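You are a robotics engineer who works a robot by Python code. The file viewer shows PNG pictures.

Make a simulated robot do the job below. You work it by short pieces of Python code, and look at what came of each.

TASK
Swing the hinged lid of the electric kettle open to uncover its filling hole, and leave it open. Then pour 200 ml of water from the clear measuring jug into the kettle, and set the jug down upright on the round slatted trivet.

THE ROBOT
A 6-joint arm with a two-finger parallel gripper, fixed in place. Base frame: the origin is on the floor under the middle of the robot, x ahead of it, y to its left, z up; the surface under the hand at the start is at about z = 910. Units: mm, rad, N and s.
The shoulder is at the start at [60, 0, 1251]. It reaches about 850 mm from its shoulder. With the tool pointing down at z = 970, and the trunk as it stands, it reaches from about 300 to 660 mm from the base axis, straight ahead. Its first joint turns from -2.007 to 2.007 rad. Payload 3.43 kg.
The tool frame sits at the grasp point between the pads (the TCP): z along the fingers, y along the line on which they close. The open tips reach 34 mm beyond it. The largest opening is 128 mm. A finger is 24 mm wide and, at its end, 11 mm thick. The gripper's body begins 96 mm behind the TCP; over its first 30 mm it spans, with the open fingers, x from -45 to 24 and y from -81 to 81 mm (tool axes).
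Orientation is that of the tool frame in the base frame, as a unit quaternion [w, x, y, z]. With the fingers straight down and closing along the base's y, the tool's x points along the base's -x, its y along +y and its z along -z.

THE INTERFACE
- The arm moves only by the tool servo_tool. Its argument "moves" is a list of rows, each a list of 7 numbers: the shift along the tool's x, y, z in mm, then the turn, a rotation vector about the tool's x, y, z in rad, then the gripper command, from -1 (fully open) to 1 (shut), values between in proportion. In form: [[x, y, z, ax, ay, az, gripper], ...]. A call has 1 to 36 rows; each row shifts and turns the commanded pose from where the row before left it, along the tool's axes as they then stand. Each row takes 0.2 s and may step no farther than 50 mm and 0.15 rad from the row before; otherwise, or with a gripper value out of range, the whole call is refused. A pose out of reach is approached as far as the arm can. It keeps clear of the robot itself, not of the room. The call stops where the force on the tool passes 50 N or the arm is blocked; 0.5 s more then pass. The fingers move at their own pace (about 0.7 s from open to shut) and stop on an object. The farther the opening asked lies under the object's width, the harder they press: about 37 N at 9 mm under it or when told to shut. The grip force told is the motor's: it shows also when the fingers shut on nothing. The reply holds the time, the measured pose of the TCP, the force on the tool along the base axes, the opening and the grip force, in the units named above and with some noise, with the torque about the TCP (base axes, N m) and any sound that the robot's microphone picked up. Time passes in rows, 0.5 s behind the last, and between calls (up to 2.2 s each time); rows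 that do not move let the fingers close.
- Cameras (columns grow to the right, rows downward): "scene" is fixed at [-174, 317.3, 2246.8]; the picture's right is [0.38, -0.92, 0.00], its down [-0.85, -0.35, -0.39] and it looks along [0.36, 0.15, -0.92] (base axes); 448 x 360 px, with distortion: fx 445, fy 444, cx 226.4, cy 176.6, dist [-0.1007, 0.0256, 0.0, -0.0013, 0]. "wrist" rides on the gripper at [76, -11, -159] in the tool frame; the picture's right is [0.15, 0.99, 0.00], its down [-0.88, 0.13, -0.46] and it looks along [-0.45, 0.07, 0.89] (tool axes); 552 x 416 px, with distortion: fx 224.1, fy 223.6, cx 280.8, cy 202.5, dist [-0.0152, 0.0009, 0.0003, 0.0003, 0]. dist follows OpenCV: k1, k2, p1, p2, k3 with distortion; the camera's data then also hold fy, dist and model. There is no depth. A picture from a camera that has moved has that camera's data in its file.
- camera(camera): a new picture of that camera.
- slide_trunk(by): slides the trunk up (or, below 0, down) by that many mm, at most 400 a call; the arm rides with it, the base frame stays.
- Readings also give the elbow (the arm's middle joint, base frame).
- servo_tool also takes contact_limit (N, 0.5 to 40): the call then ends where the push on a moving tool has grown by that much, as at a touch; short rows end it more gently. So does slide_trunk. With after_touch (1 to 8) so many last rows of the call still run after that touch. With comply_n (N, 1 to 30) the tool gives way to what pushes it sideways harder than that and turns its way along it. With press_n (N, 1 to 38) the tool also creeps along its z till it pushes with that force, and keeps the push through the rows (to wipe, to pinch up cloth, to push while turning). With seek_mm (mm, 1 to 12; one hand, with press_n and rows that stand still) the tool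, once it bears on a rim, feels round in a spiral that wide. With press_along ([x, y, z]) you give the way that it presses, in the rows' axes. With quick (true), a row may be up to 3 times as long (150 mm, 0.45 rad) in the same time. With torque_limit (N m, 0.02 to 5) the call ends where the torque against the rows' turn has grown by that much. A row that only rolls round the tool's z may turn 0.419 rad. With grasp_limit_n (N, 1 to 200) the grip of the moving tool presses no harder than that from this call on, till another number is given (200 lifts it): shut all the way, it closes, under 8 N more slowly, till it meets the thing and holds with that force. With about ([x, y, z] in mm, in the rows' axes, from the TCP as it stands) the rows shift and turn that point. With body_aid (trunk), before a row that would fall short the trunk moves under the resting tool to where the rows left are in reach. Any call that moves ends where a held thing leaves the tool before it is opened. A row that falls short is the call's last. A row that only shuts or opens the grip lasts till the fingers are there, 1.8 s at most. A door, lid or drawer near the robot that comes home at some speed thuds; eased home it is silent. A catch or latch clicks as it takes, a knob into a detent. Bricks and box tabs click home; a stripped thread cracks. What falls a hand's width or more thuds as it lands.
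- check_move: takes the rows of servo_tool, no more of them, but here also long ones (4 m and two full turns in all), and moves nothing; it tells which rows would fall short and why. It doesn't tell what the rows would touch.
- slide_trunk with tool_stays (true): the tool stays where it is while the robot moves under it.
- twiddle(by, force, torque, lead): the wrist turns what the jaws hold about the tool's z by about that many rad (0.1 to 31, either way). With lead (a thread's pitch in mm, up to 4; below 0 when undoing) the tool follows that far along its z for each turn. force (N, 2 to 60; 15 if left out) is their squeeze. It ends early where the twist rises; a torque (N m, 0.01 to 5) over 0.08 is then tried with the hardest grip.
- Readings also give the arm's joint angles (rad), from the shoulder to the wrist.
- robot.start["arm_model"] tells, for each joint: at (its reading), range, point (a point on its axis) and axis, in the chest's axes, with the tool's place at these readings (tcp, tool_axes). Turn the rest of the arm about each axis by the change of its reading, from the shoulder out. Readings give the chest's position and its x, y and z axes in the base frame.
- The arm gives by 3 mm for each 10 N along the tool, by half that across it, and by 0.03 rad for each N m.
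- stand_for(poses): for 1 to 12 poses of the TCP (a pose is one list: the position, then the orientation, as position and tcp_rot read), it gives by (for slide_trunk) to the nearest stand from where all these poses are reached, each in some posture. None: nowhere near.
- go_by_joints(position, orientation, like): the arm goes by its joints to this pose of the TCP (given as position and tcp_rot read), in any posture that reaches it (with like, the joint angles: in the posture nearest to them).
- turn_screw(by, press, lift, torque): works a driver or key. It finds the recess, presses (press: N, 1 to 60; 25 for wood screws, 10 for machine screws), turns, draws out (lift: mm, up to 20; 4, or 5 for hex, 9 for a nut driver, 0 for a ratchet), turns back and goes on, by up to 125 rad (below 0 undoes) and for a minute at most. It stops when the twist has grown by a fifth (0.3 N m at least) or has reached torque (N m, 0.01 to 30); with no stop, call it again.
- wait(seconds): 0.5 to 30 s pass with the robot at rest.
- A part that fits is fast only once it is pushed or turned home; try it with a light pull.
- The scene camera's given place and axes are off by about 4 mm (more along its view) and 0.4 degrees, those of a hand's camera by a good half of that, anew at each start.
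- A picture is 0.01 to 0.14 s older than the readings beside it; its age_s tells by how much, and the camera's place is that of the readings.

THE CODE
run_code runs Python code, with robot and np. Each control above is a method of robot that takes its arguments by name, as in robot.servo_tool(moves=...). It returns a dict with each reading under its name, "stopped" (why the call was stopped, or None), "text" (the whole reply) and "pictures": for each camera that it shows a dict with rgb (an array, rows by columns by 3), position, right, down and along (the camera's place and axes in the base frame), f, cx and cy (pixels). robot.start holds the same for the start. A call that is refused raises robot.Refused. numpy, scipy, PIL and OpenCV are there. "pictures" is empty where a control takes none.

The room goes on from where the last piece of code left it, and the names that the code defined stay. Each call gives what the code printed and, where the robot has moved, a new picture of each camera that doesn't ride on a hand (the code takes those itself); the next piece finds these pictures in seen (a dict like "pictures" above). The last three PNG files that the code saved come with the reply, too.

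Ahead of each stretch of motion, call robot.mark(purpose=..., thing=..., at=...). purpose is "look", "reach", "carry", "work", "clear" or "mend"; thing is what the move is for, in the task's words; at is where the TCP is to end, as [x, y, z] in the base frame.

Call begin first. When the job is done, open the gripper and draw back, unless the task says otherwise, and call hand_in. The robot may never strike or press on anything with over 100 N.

Request:
begin()

```text
The code runs in /workdir/runs/start0.
time_s: 0.0
position: [245.5, 282.7, 1410.2]
tcp_rot: [0.0, 0.0, 1.0, 0.0]
contact_force: [0.4, 0.4, 0.8]
torque: [-0.02, 0.01, 0.02]
width: 127.8
finger_force: 0.0
joint angles: [-0.991, 0.073, 0.0, 1.218, 0.0, 1.85, 0.991]
elbow: [89.4, 47.3, 1545.3]
trunk travel left (down, up): [-931.0, 59.0]
chest position: [0.8, -1.1, 1250.9]
chest axes: [[1.0, -0.0002, 0.0], [0.0002, 1.0, 0.0], [0.0, 0.0, 1.0]]
at 0 s; pictures: scene
```

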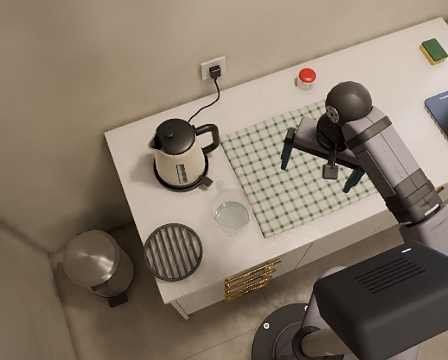

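```python
from PIL import Image
import cv2, json
s=robot.start
for k,v in s.items():
    if k!='pictures': print(k, v)
p=s['pictures']['scene']
print({k:v for k,v in p.items() if k!='rgb'})
Image.fromarray(p['rgb']).resize((1792,1440),Image.LANCZOS).save('scene.png')
Image.fromarray(p['rgb'][100:300,120:290]).resize((170*7,200*7),Image.LANCZOS).save('scene_c.png')
w=robot.camera(camera='wrist')
print(w['text'])
w=w['pictures']['wrist']
print({k:v for k,v in w.items() if k!='rgb'})
Image.fromarray(w['rgb']).resize((1656,1248),Image.LANCZOS).save('wrist.png')
```

```text
stopped None
text time_s: 0.0
position: [245.5, 282.7, 1410.2]
tcp_rot: [0.0, 0.0, 1.0, 0.0]
contact_force: [0.4, 0.4, 0.8]
torque: [-0.02, 0.01, 0.02]
width: 127.8
finger_force: 0.0
joint angles: [-0.991, 0.073, 0.0, 1.218, 0.0, 1.85, 0.991]
elbow: [89.4, 47.3, 1545.3]
trunk travel left (down, up): [-931.0, 59.0]
chest position: [0.8, -1.1, 1250.9]
chest axes: [[1.0, -0.0002, 0.0], [0.0002, 1.0, 0.0], [0.0, 0.0, 1.0]]
time_s 0.0
position [245.5, 282.7, 1410.2]
tcp_rot [0.0, 0.0, 1.0, 0.0]
contact_force [0.4, 0.4, 0.8]
torque [-0.02, 0.01, 0.02]
width 127.8
finger_force 0.0
joint angles [-0.991, 0.073, 0.0, 1.218, 0.0, 1.85, 0.991]
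elbow [89.4, 47.3, 1545.3]
trunk travel left (down, up) [-931.0, 59.0]
chest position [0.8, -1.1, 1250.9]
chest axes [[1.0, -0.0002, 0.0], [0.0002, 1.0, 0.0], [0.0, 0.0, 1.0]]
arm_model {'at': [-0.99135, 0.07348, 0.0, 1.21859, -0.00017, 1.84935, 0.99117], 'range': [[-1.95477, 1.95477], [-0.31416, 2.70526], [0.0, 0.0], [0.03491, 2.56563], [-2.86234, 2.86234], [-2.00713, 2.00713], [-3.00197, 3.00197]], 'point': [[60.0, 0.0, -100.0], [60.0, 0.0, 0.0], [63.6, 5.5, 88.9], [91.1, 47.4, 293.6], [136.8, 117.4, 353.9], [245.3, 283.1, 410.6], [245.3, 283.1, 340.6]], 'axis': [[0.0, 0.0, -1.0], [-0.8367, 0.5476, 0.0], [0.0, 0.0, 0.0], [-0.8367, 0.5476, 0.0], [0.5265, 0.8045, 0.2751], [-0.8367, 0.5476, -0.0001], [0.0001, 0.0, -1.0]], 'slides': [False, False, False, False, False, False, False], 'tcp': [245.3, 283.1, 159.6], 'tool_axes': [[-1.0, 0.0, -0.0001], [0.0, 1.0, 0.0], [0.0001, 0.0, -1.0]]}
{'position': array([-174. ,  317.3, 2246.8]), 'right': array([ 0.3817, -0.9243,  0.    ]), 'down': array([-0.8505, -0.3513, -0.3915]), 'along': array([ 0.3619,  0.1495, -0.9202]), 'f': 445.0, 'cx': 226.4, 'cy': 176.6, 'fy': 444.0, 'dist': array([-0.1007,  0.0256,  0.    , -0.0013,  0.    ]), 'model': 'radial', 'age_s': 0.03}
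taken
{'position': array([ 168.4,  271.4, 1570.2]), 'right': array([-1.469e-01,  9.892e-01, -5.000e-04]), 'down': array([0.8801, 0.1309, 0.4563]), 'along': array([ 0.4514,  0.0665, -0.8898]), 'f': 224.1, 'cx': 280.8, 'cy': 202.5, 'fy': 223.6, 'dist': array([-0.0152,  0.0009,  0.0003,  0.0003,  0.    ]), 'model': 'radial', 'age_s': 0.032}
at 0 s; pictures: scene.png, scene_c.png, wrist.png
```

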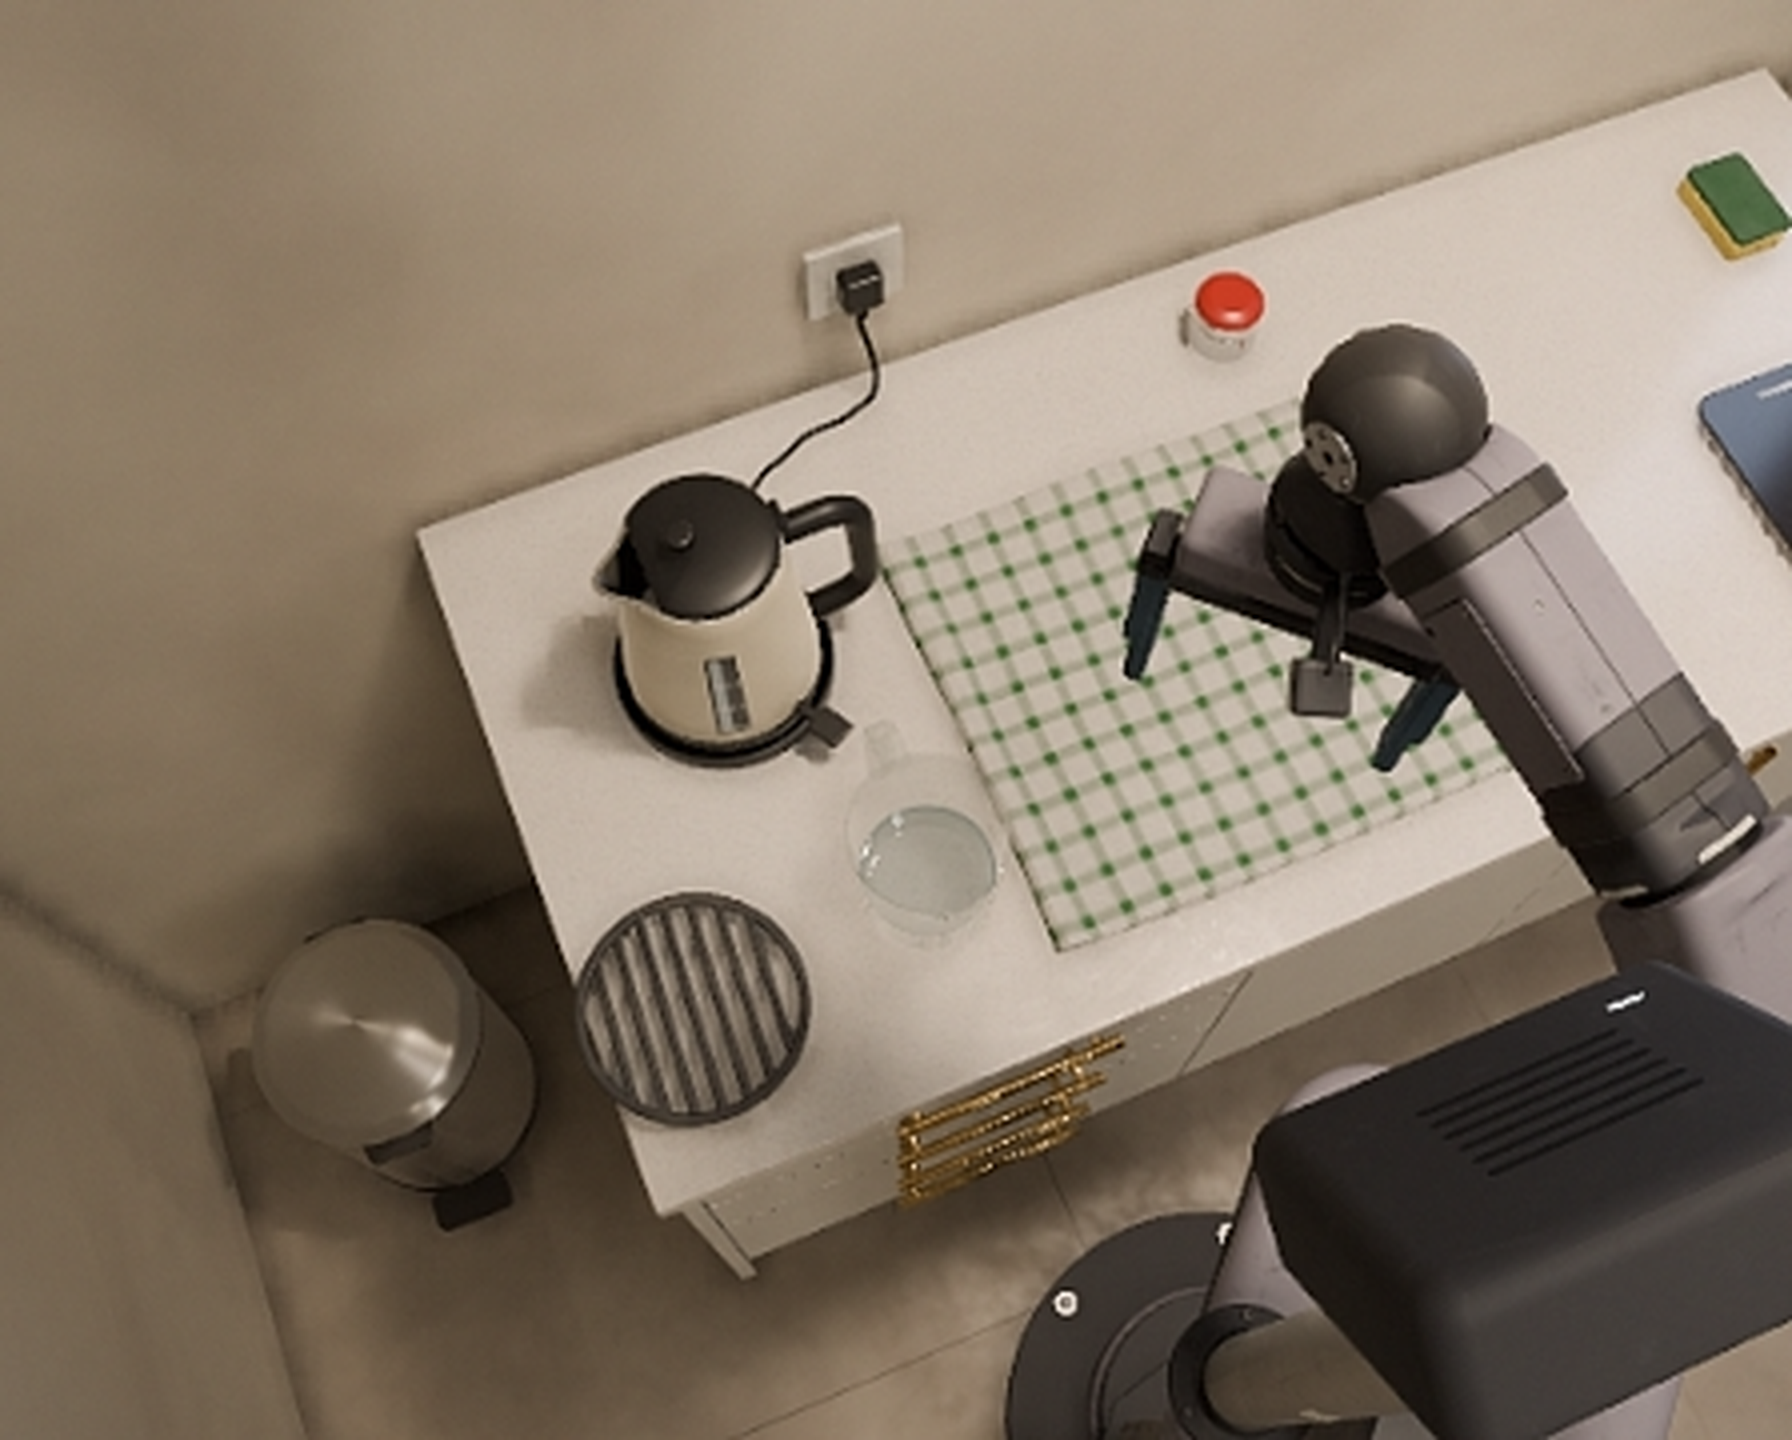

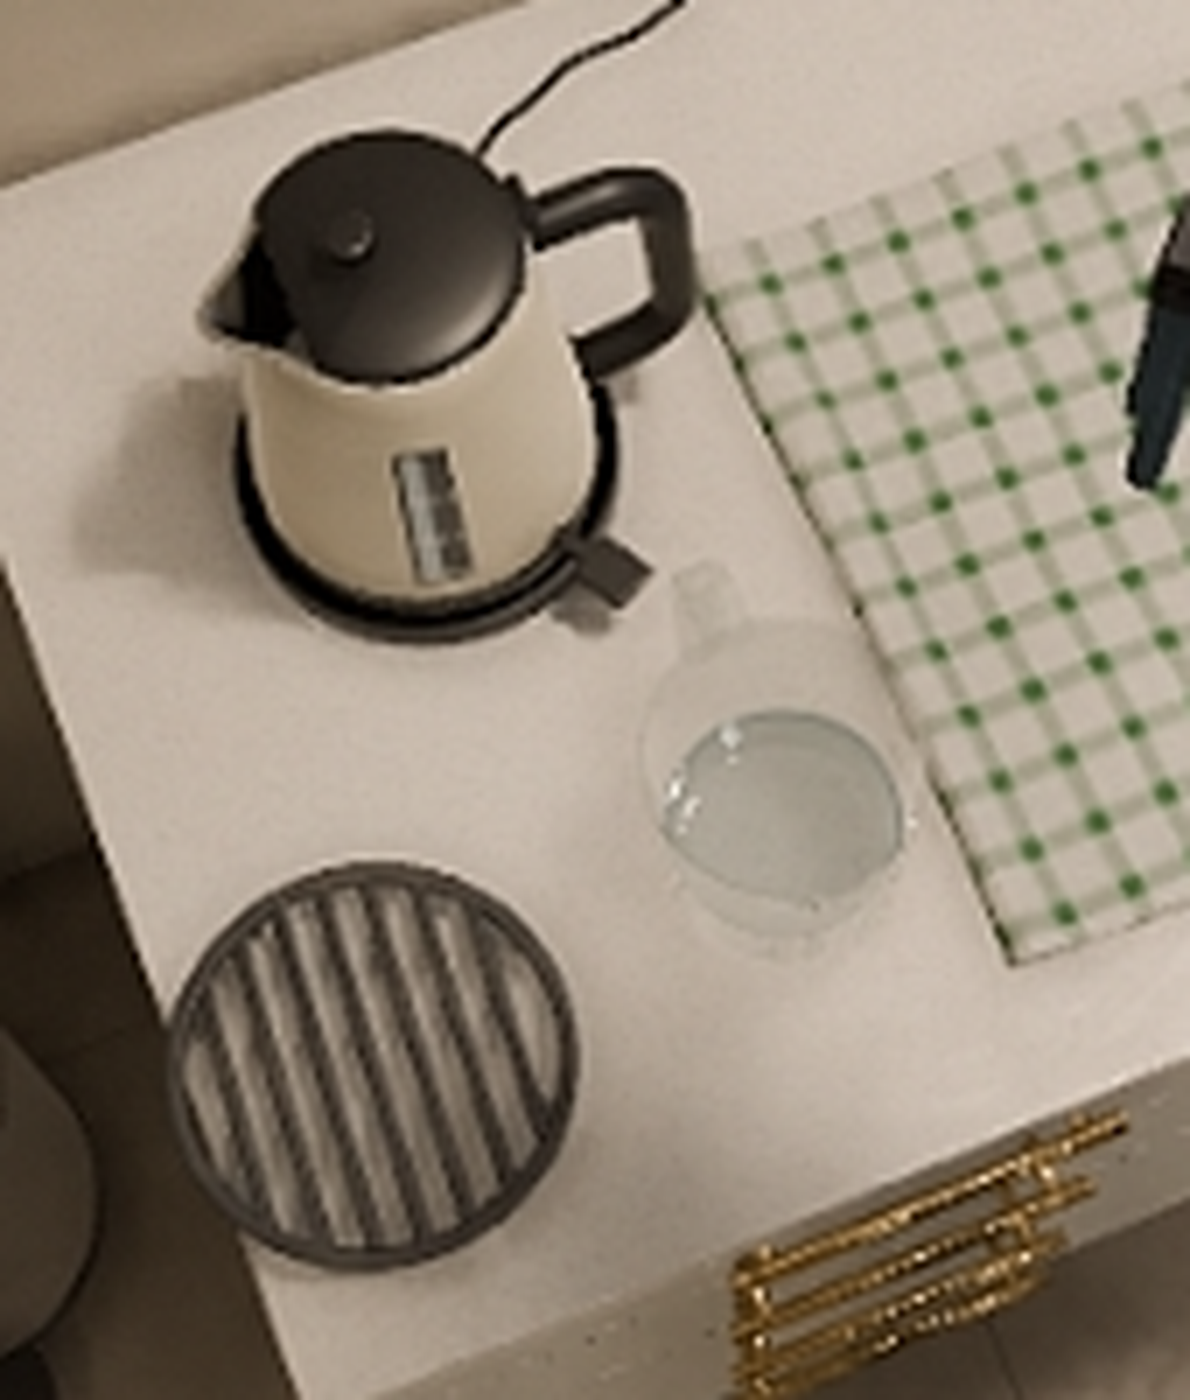

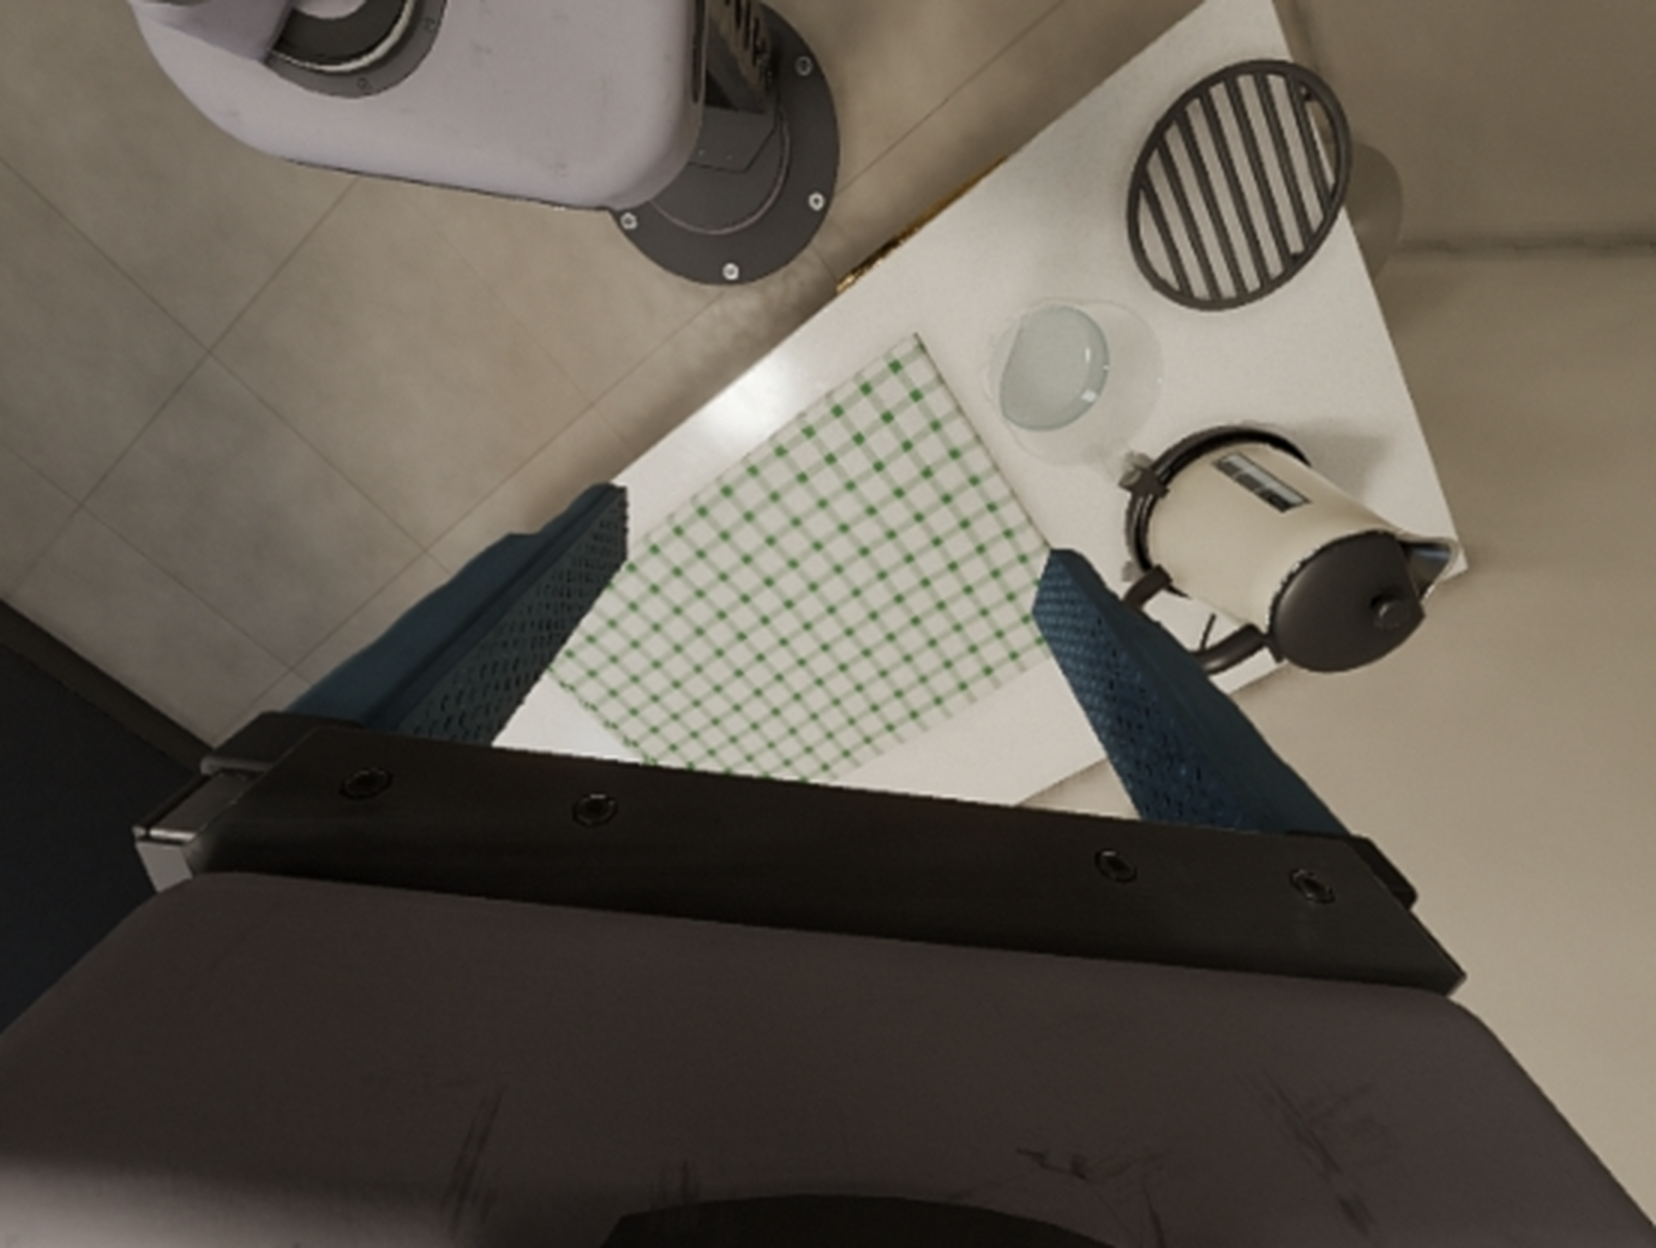

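```python
from scipy.spatial.transform import Rotation as Rot
from scipy.optimize import least_squares
from PIL import ImageDraw
np.set_printoptions(precision=3,suppress=True,linewidth=150)
def snap(cam,n=8):
    ps=[robot.camera(camera=cam)['pictures'][cam] for _ in range(n)]
    p=dict(ps[-1]); p['rgb']=np.mean([q['rgb'].astype(float) for q in ps],0)
    for k in ['position','right','down','along']: p[k]=np.mean([q[k] for q in ps],0)
    return p
def Kof(p): return np.array([[p['f'],0,p['cx']],[0,p['fy'],p['cy']],[0,0,1.]])
def ray(p,uv):
    x=cv2.undistortPoints(np.array([[uv]],float),Kof(p),np.array(p['dist'],float))[0,0]
    d=p['right']*x[0]+p['down']*x[1]+p['along']; return d/np.linalg.norm(d)
def onz(p,uv,z):
    d=ray(p,uv); o=p['position']; return o+d*(z-o[2])/d[2]
def proj(p,X):
    X=np.atleast_2d(np.array(X,float))-p['position']
    c=np.stack([X@p['right'],X@p['down'],X@p['along']],1)
    return cv2.projectPoints(c,np.zeros(3),np.zeros(3),Kof(p),np.array(p['dist'],float))[0][:,0]
def tri(*obs):
    A=np.zeros((3,3));b=np.zeros(3)
    for p,uv in obs:
        d=ray(p,uv);M=np.eye(3)-np.outer(d,d);A+=M;b+=M@p['position']
    X=np.linalg.solve(A,b)
    return X,[np.round(proj(p,X)[0]-np.array(uv),2) for p,uv in obs]
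def crop(p,box,k,name,lo=None,hi=None,curves=[],grid=10,gamma=1):
    x0,y0,x1,y1=box
    a=np.array(p['rgb'],float)[y0:y1,x0:x1]
    if lo is not None: a=(a-lo)/(hi-lo)*255
    a=255*(np.clip(a,0,255)/255)**gamma
    a=cv2.resize(a,None,fx=k,fy=k,interpolation=cv2.INTER_CUBIC)
    im=Image.fromarray(np.clip(a,0,255).astype(np.uint8)); d=ImageDraw.Draw(im)
    if grid:
        for x in range((x0//grid+1)*grid,x1,grid):
            X=(x-x0+.5)*k; d.line([X,0,X,8],fill=(255,0,0)); d.text((X-8,10),str(x),fill=(255,0,0))
            for y in range((y0//grid+1)*grid,y1,grid):
                Y=(y-y0+.5)*k; d.ellipse([X-1,Y-1,X+1,Y+1],fill=(255,0,0))
        for y in range((y0//grid+1)*grid,y1,grid):
            Y=(y-y0+.5)*k; d.line([0,Y,8,Y],fill=(255,0,0)); d.text((10,Y-5),str(y),fill=(255,0,0))
    cols=[(0,255,0),(0,120,255),(255,0,255),(255,200,0),(0,255,255),(255,80,80)]
    for i,c in enumerate(curves):
        for u,v in proj(p,c):
            X=(u-x0+.5)*k;Y=(v-y0+.5)*k; d.ellipse([X-1.2,Y-1.2,X+1.2,Y+1.2],fill=cols[i%6])
    im.save(name)
def circ(c,r,n=72):
    t=np.linspace(0,2*np.pi,n,endpoint=False); return np.array(c,float)+np.stack([r*np.cos(t),r*np.sin(t),0*t],1)
S0=snap('scene',16); W0=snap('wrist',16)
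crop(S0,(135,105,235,205),12,'a.png',gamma=.6)
crop(W0,(365,130,500,235),10,'b.png',gamma=.6)
crop(S0,(195,165,265,245),16,'c.png',lo=140,hi=215)
print(robot.camera(camera='scene').keys())
```

```text
dict_keys(['stopped', 'text', 'taken', 'pictures'])
at 0 s; pictures: a.png, b.png, c.png
```

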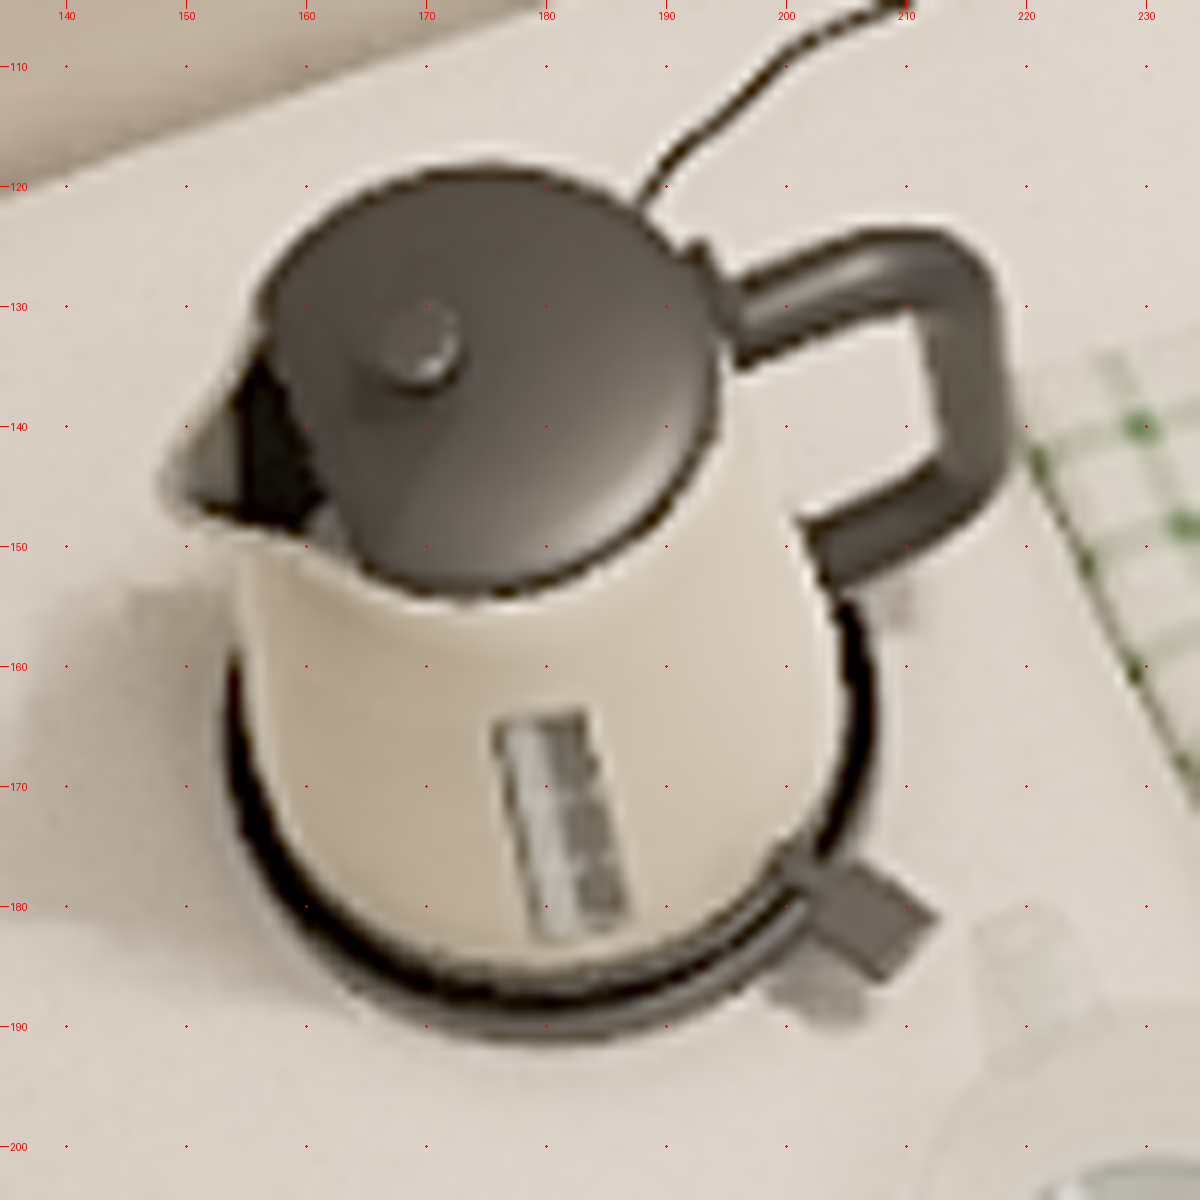

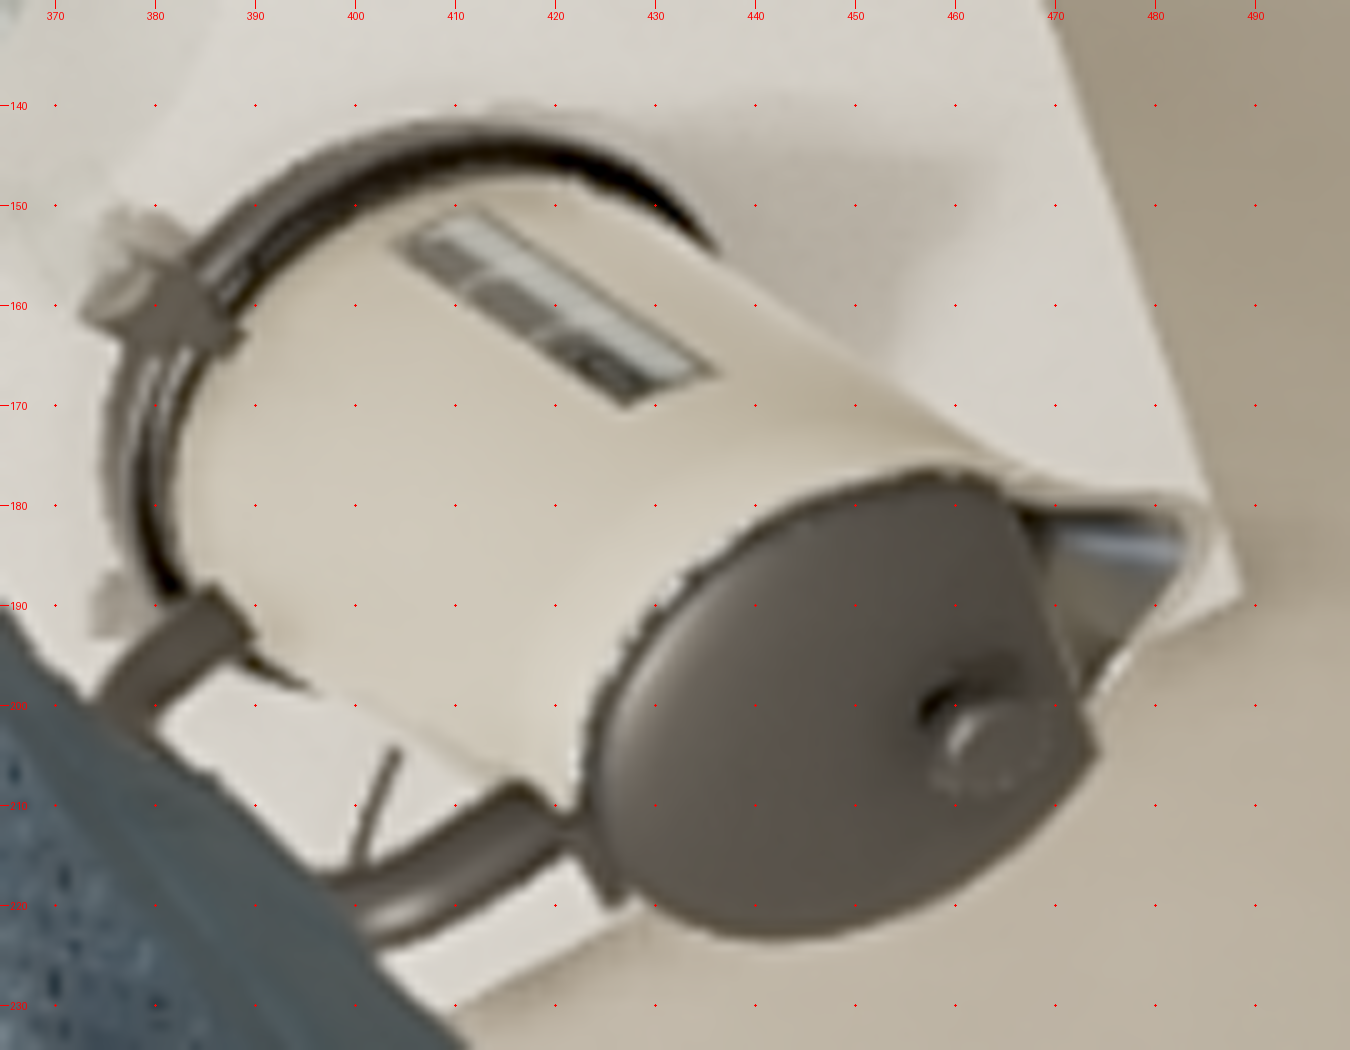

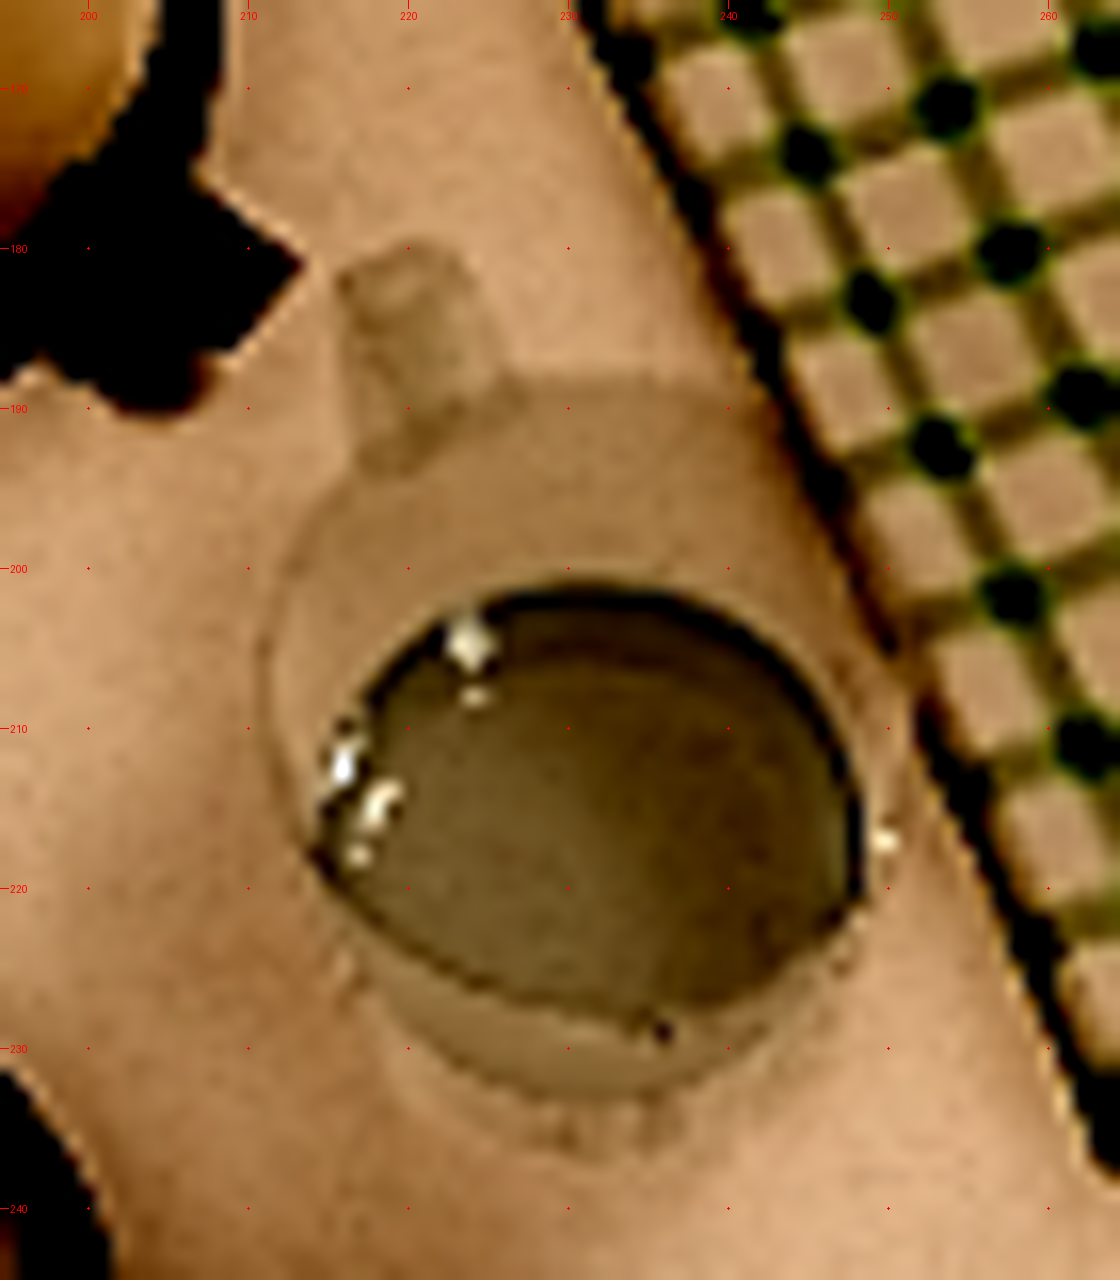

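```python
crop(W0,(320,88,400,170),15,'a.png',lo=140,hi=215)
for n,a,b in [('knob',(169.4,132.8),(463.8,204.2)),('hinge far',(192.8,124.8),(425.8,220)),('spout',(148,144.8),(485.5,182)),('win tl',(175.5,164.5),(436.5,167)),('win tr',(183.2,163.4),(427,170.5)),('win br',(187,181.5),(403.5,153.5)),('corner',(104.2,132.8),(488.7,189)),('cloth',(264.2,237.5),(305.3,110.8)),('lidcut near',(164,151),(464,178)),('lidcut far',(156,130.5),(474.3,205))]:
    print(n,*tri((S0,a),(W0,b)))
for n,uv in [('jug base',(231.5,220)),('trivet',(173,252)),('kettle',(180.5,165)),('front corner',(164,303.5)),('front edge',(312,242)),('back corner',(104.2,132.8)),('back r',(441,17))]:
    print(n,onz(S0,uv,910))
crop(W0,(365,10,465,110),12,'b.png')
crop(S0,(135,215,210,290),14,'c.png')
```

```text
knob [ 328.588  698.733 1139.086] [array([ 0.27, -1.19]), array([ 0.11, -1.56])]
hinge far [ 391.267  655.51  1113.005] [array([ 0.46, -1.34]), array([ 0.26, -1.7 ])]
spout [ 281.966  749.436 1108.519] [array([ 0.09, -0.77]), array([-0.01, -0.98])]
win tl [ 277.38   666.445 1052.122] [array([ 0.04, -1.  ]), array([-0.14, -1.2 ])]
win tr [ 288.876  646.473 1053.455] [array([ 0.05, -1.01]), array([-0.13, -1.21])]
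win br [278.633 639.963 940.253] [array([-0.06, -0.76]), array([-0.19, -0.81])]
corner [354.156 994.347 894.888] [array([ 0.25, -1.44]), array([ 0.03, -1.52])]
cloth [215.275 348.826 880.248] [array([-0.04, -0.05]), array([-0.04, -0.03])]
lidcut near [ 281.606  698.493 1106.493] [array([ 0.05, -0.54]), array([-0.02, -0.67])]
lidcut far [ 333.687  746.808 1115.307] [array([ 0.46, -1.86]), array([ 0.18, -2.39])]
jug base [220.783 463.059 910.   ]
trivet [ 57.502 589.431 910.   ]
kettle [332.448 690.581 910.   ]
front corner [-93.236 548.726 910.   ]
front edge [249.275 205.798 910.   ]
back corner [343.051 984.937 910.   ]
back r [1329.368    1.925  910.   ]
at 0 s; pictures: a.png, b.png, c.png
```

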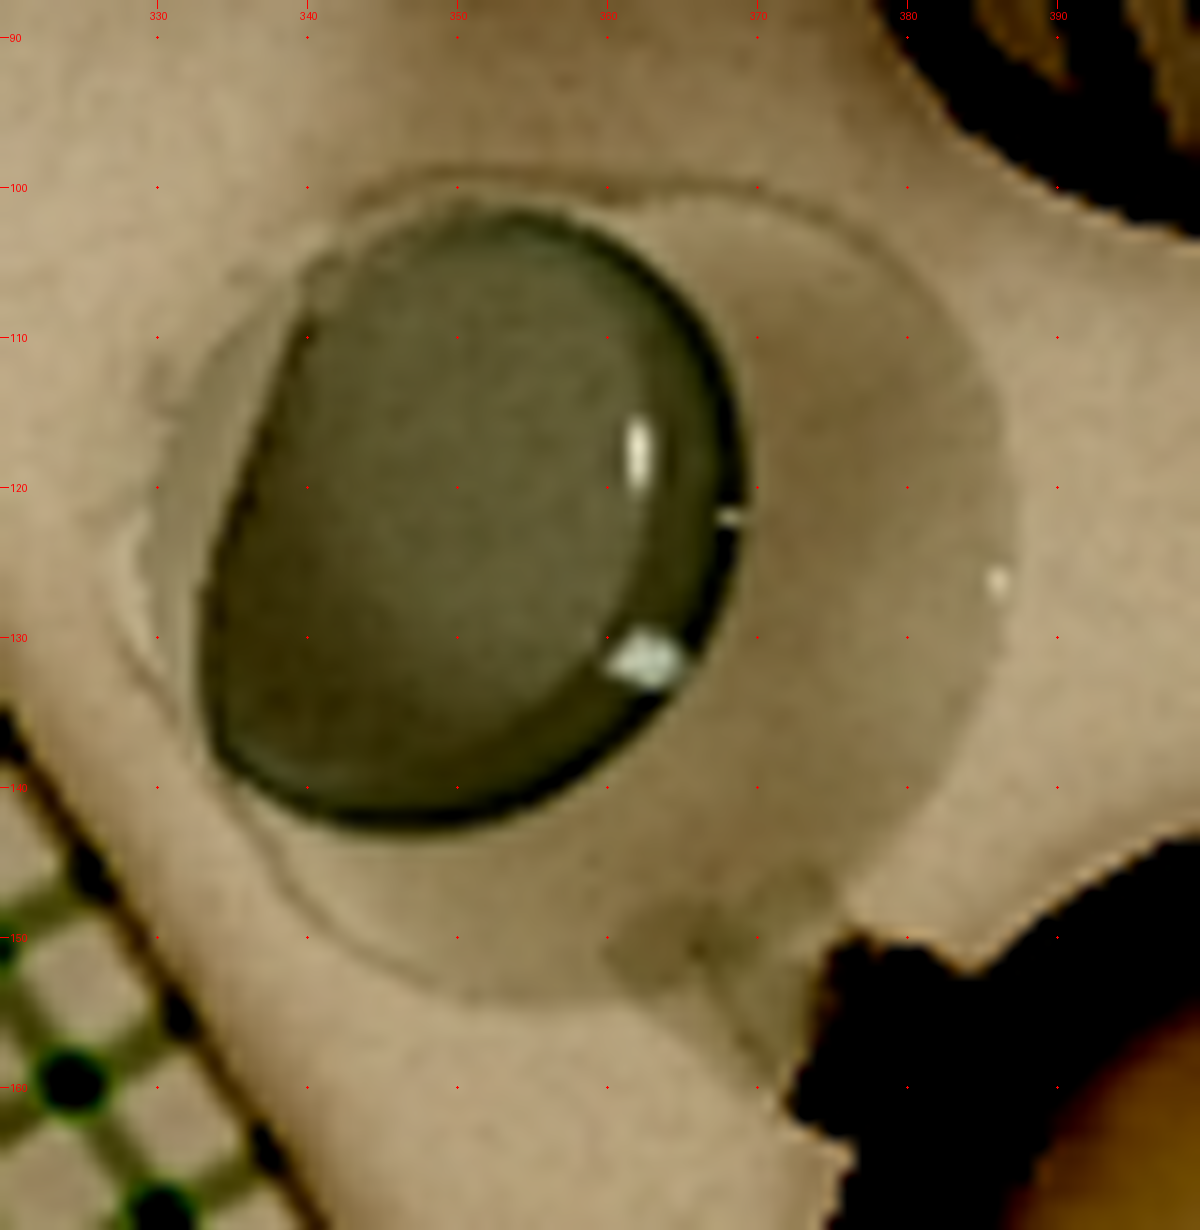

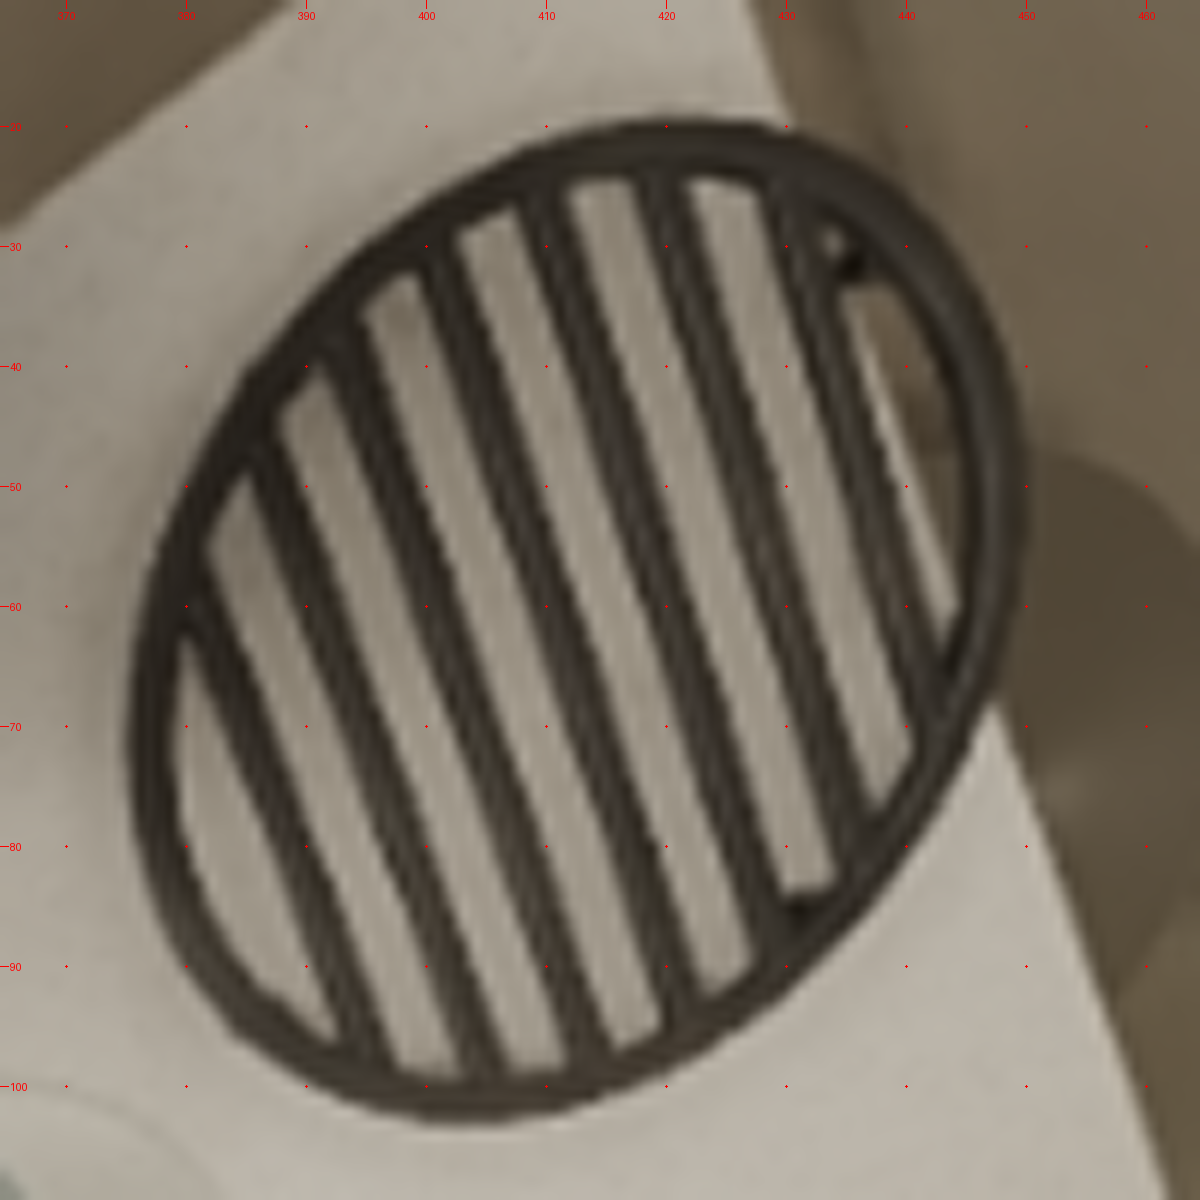

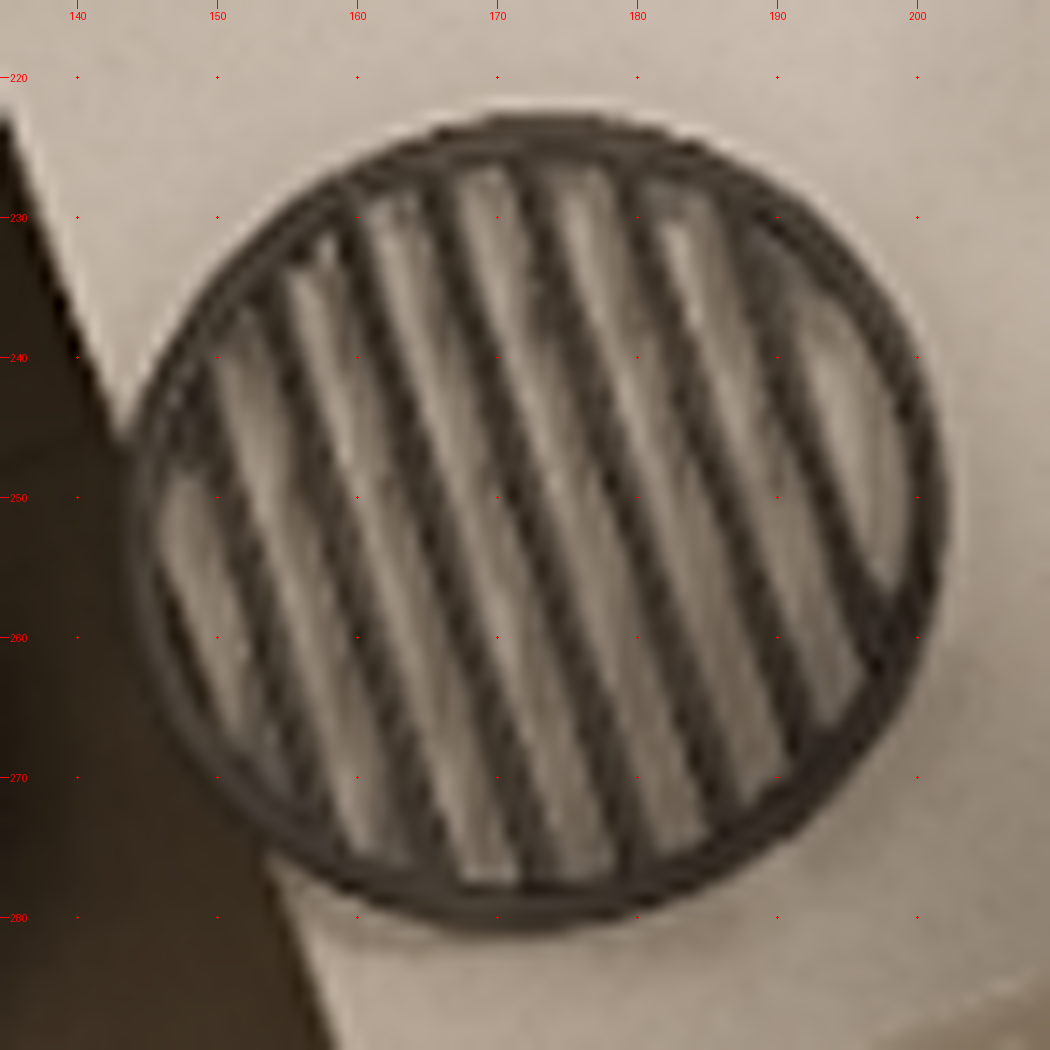

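```python
from scipy import ndimage as ndi
AM=robot.start['arm_model']
def fk(q,chest=np.array([0.8,-1.1,1250.9]),pts=False):
    R=np.eye(3);t=np.zeros(3);P=[]
    for i in range(7):
        a=np.array(AM['axis'][i]);p=np.array(AM['point'][i])
        P.append(R@p+t+chest)
        if np.linalg.norm(a)<.5: continue
        Ri=Rot.from_rotvec(a/np.linalg.norm(a)*(q[i]-AM['at'][i])).as_matrix()
        t=t+R@(p-Ri@p);R=R@Ri
    pos=R@np.array(AM['tcp'])+t+chest; RR=R@np.array(AM['tool_axes']).T
    return (pos,RR,P) if pts else (pos,RR)
LO=np.array([r[0] for r in AM['range']]);HI=np.array([r[1] for r in AM['range']])
idx=[0,1,3,4,5,6]
def ik(pos,R,q0,chest=np.array([0.8,-1.1,1250.9])):
    def f(x):
        q=np.zeros(7);q[idx]=x;p,RR=fk(q,chest)
        return np.r_[p-pos,200*Rot.from_matrix(RR@R.T).as_rotvec()]
    r=least_squares(f,np.clip(np.array(q0)[idx],LO[idx]+1e-4,HI[idx]-1e-4),bounds=(LO[idx],HI[idx]))
    q=np.zeros(7);q[idx]=r.x;return q,np.linalg.norm(r.fun)
def toolR(yaw,down,roll=0):
    # yaw: heading of the fingers (deg), down: pitch below level (90 = straight down); roll 0: camera beneath
    y=np.radians(yaw);d=np.radians(down)
    z=np.array([np.cos(y)*np.cos(d),np.sin(y)*np.cos(d),-np.sin(d)]);yy=np.array([-np.sin(y),np.cos(y),0])
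    return np.stack([np.cross(yy,z),yy,z],1)@Rot.from_rotvec([0,0,np.radians(roll)]).as_matrix()
def dots(p,thr=12,sig=0.8):
    a=p['rgb'].astype(float); g=ndi.gaussian_filter(a[...,1]-a[...,0]*1.0,sig)
    g=g-ndi.gaussian_filter(g,5)
    m=(g==ndi.maximum_filter(g,5))&(g>thr)
    out=[]
    L=ndi.gaussian_filter(-a[...,0],sig+.3)
    for y,x in zip(*np.nonzero(m)):
        if min(x,y)<4 or x>a.shape[1]-5 or y>a.shape[0]-5: continue
        w=L[y-1:y+2,x-1:x+2];j=np.unravel_index(w.argmax(),w.shape);y+=j[0]-1;x+=j[1]-1
        dx=.5*(L[y,x-1]-L[y,x+1])/(L[y,x-1]-2*L[y,x]+L[y,x+1]);dy=.5*(L[y-1,x]-L[y+1,x])/(L[y-1,x]-2*L[y,x]+L[y+1,x])
        if abs(dx)<.7 and abs(dy)<.7: out.append((x+dx,y+dy))
    return np.array(out)
dS=dots(S0);dW=dots(W0)
XS=np.array([onz(S0,d,911) for d in dS]);XW=np.array([onz(W0,d,911) for d in dW])
print(len(dS),len(dW))
U=np.array([1,1,0])/2**.5;V=np.array([-1,1,0])/2**.5;Z=np.array([0,0,1.])
im=Image.new('RGB',(1400,1100),'white');d=ImageDraw.Draw(im)
for X,c in [(XS,'red'),(XW,'blue')]:
    for x in X:
        a=(200-x@V)*2;b=(850-x@U)*2;d.ellipse([a-3,b-3,a+3,b+3],fill=c)
im.save('a.png')
print(toolR(0,90))
```

```text
86 112
[[-1.  0.  0.]
 [ 0.  1.  0.]
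 [-0.  0. -1.]]
at 0 s; pictures: a.png
```

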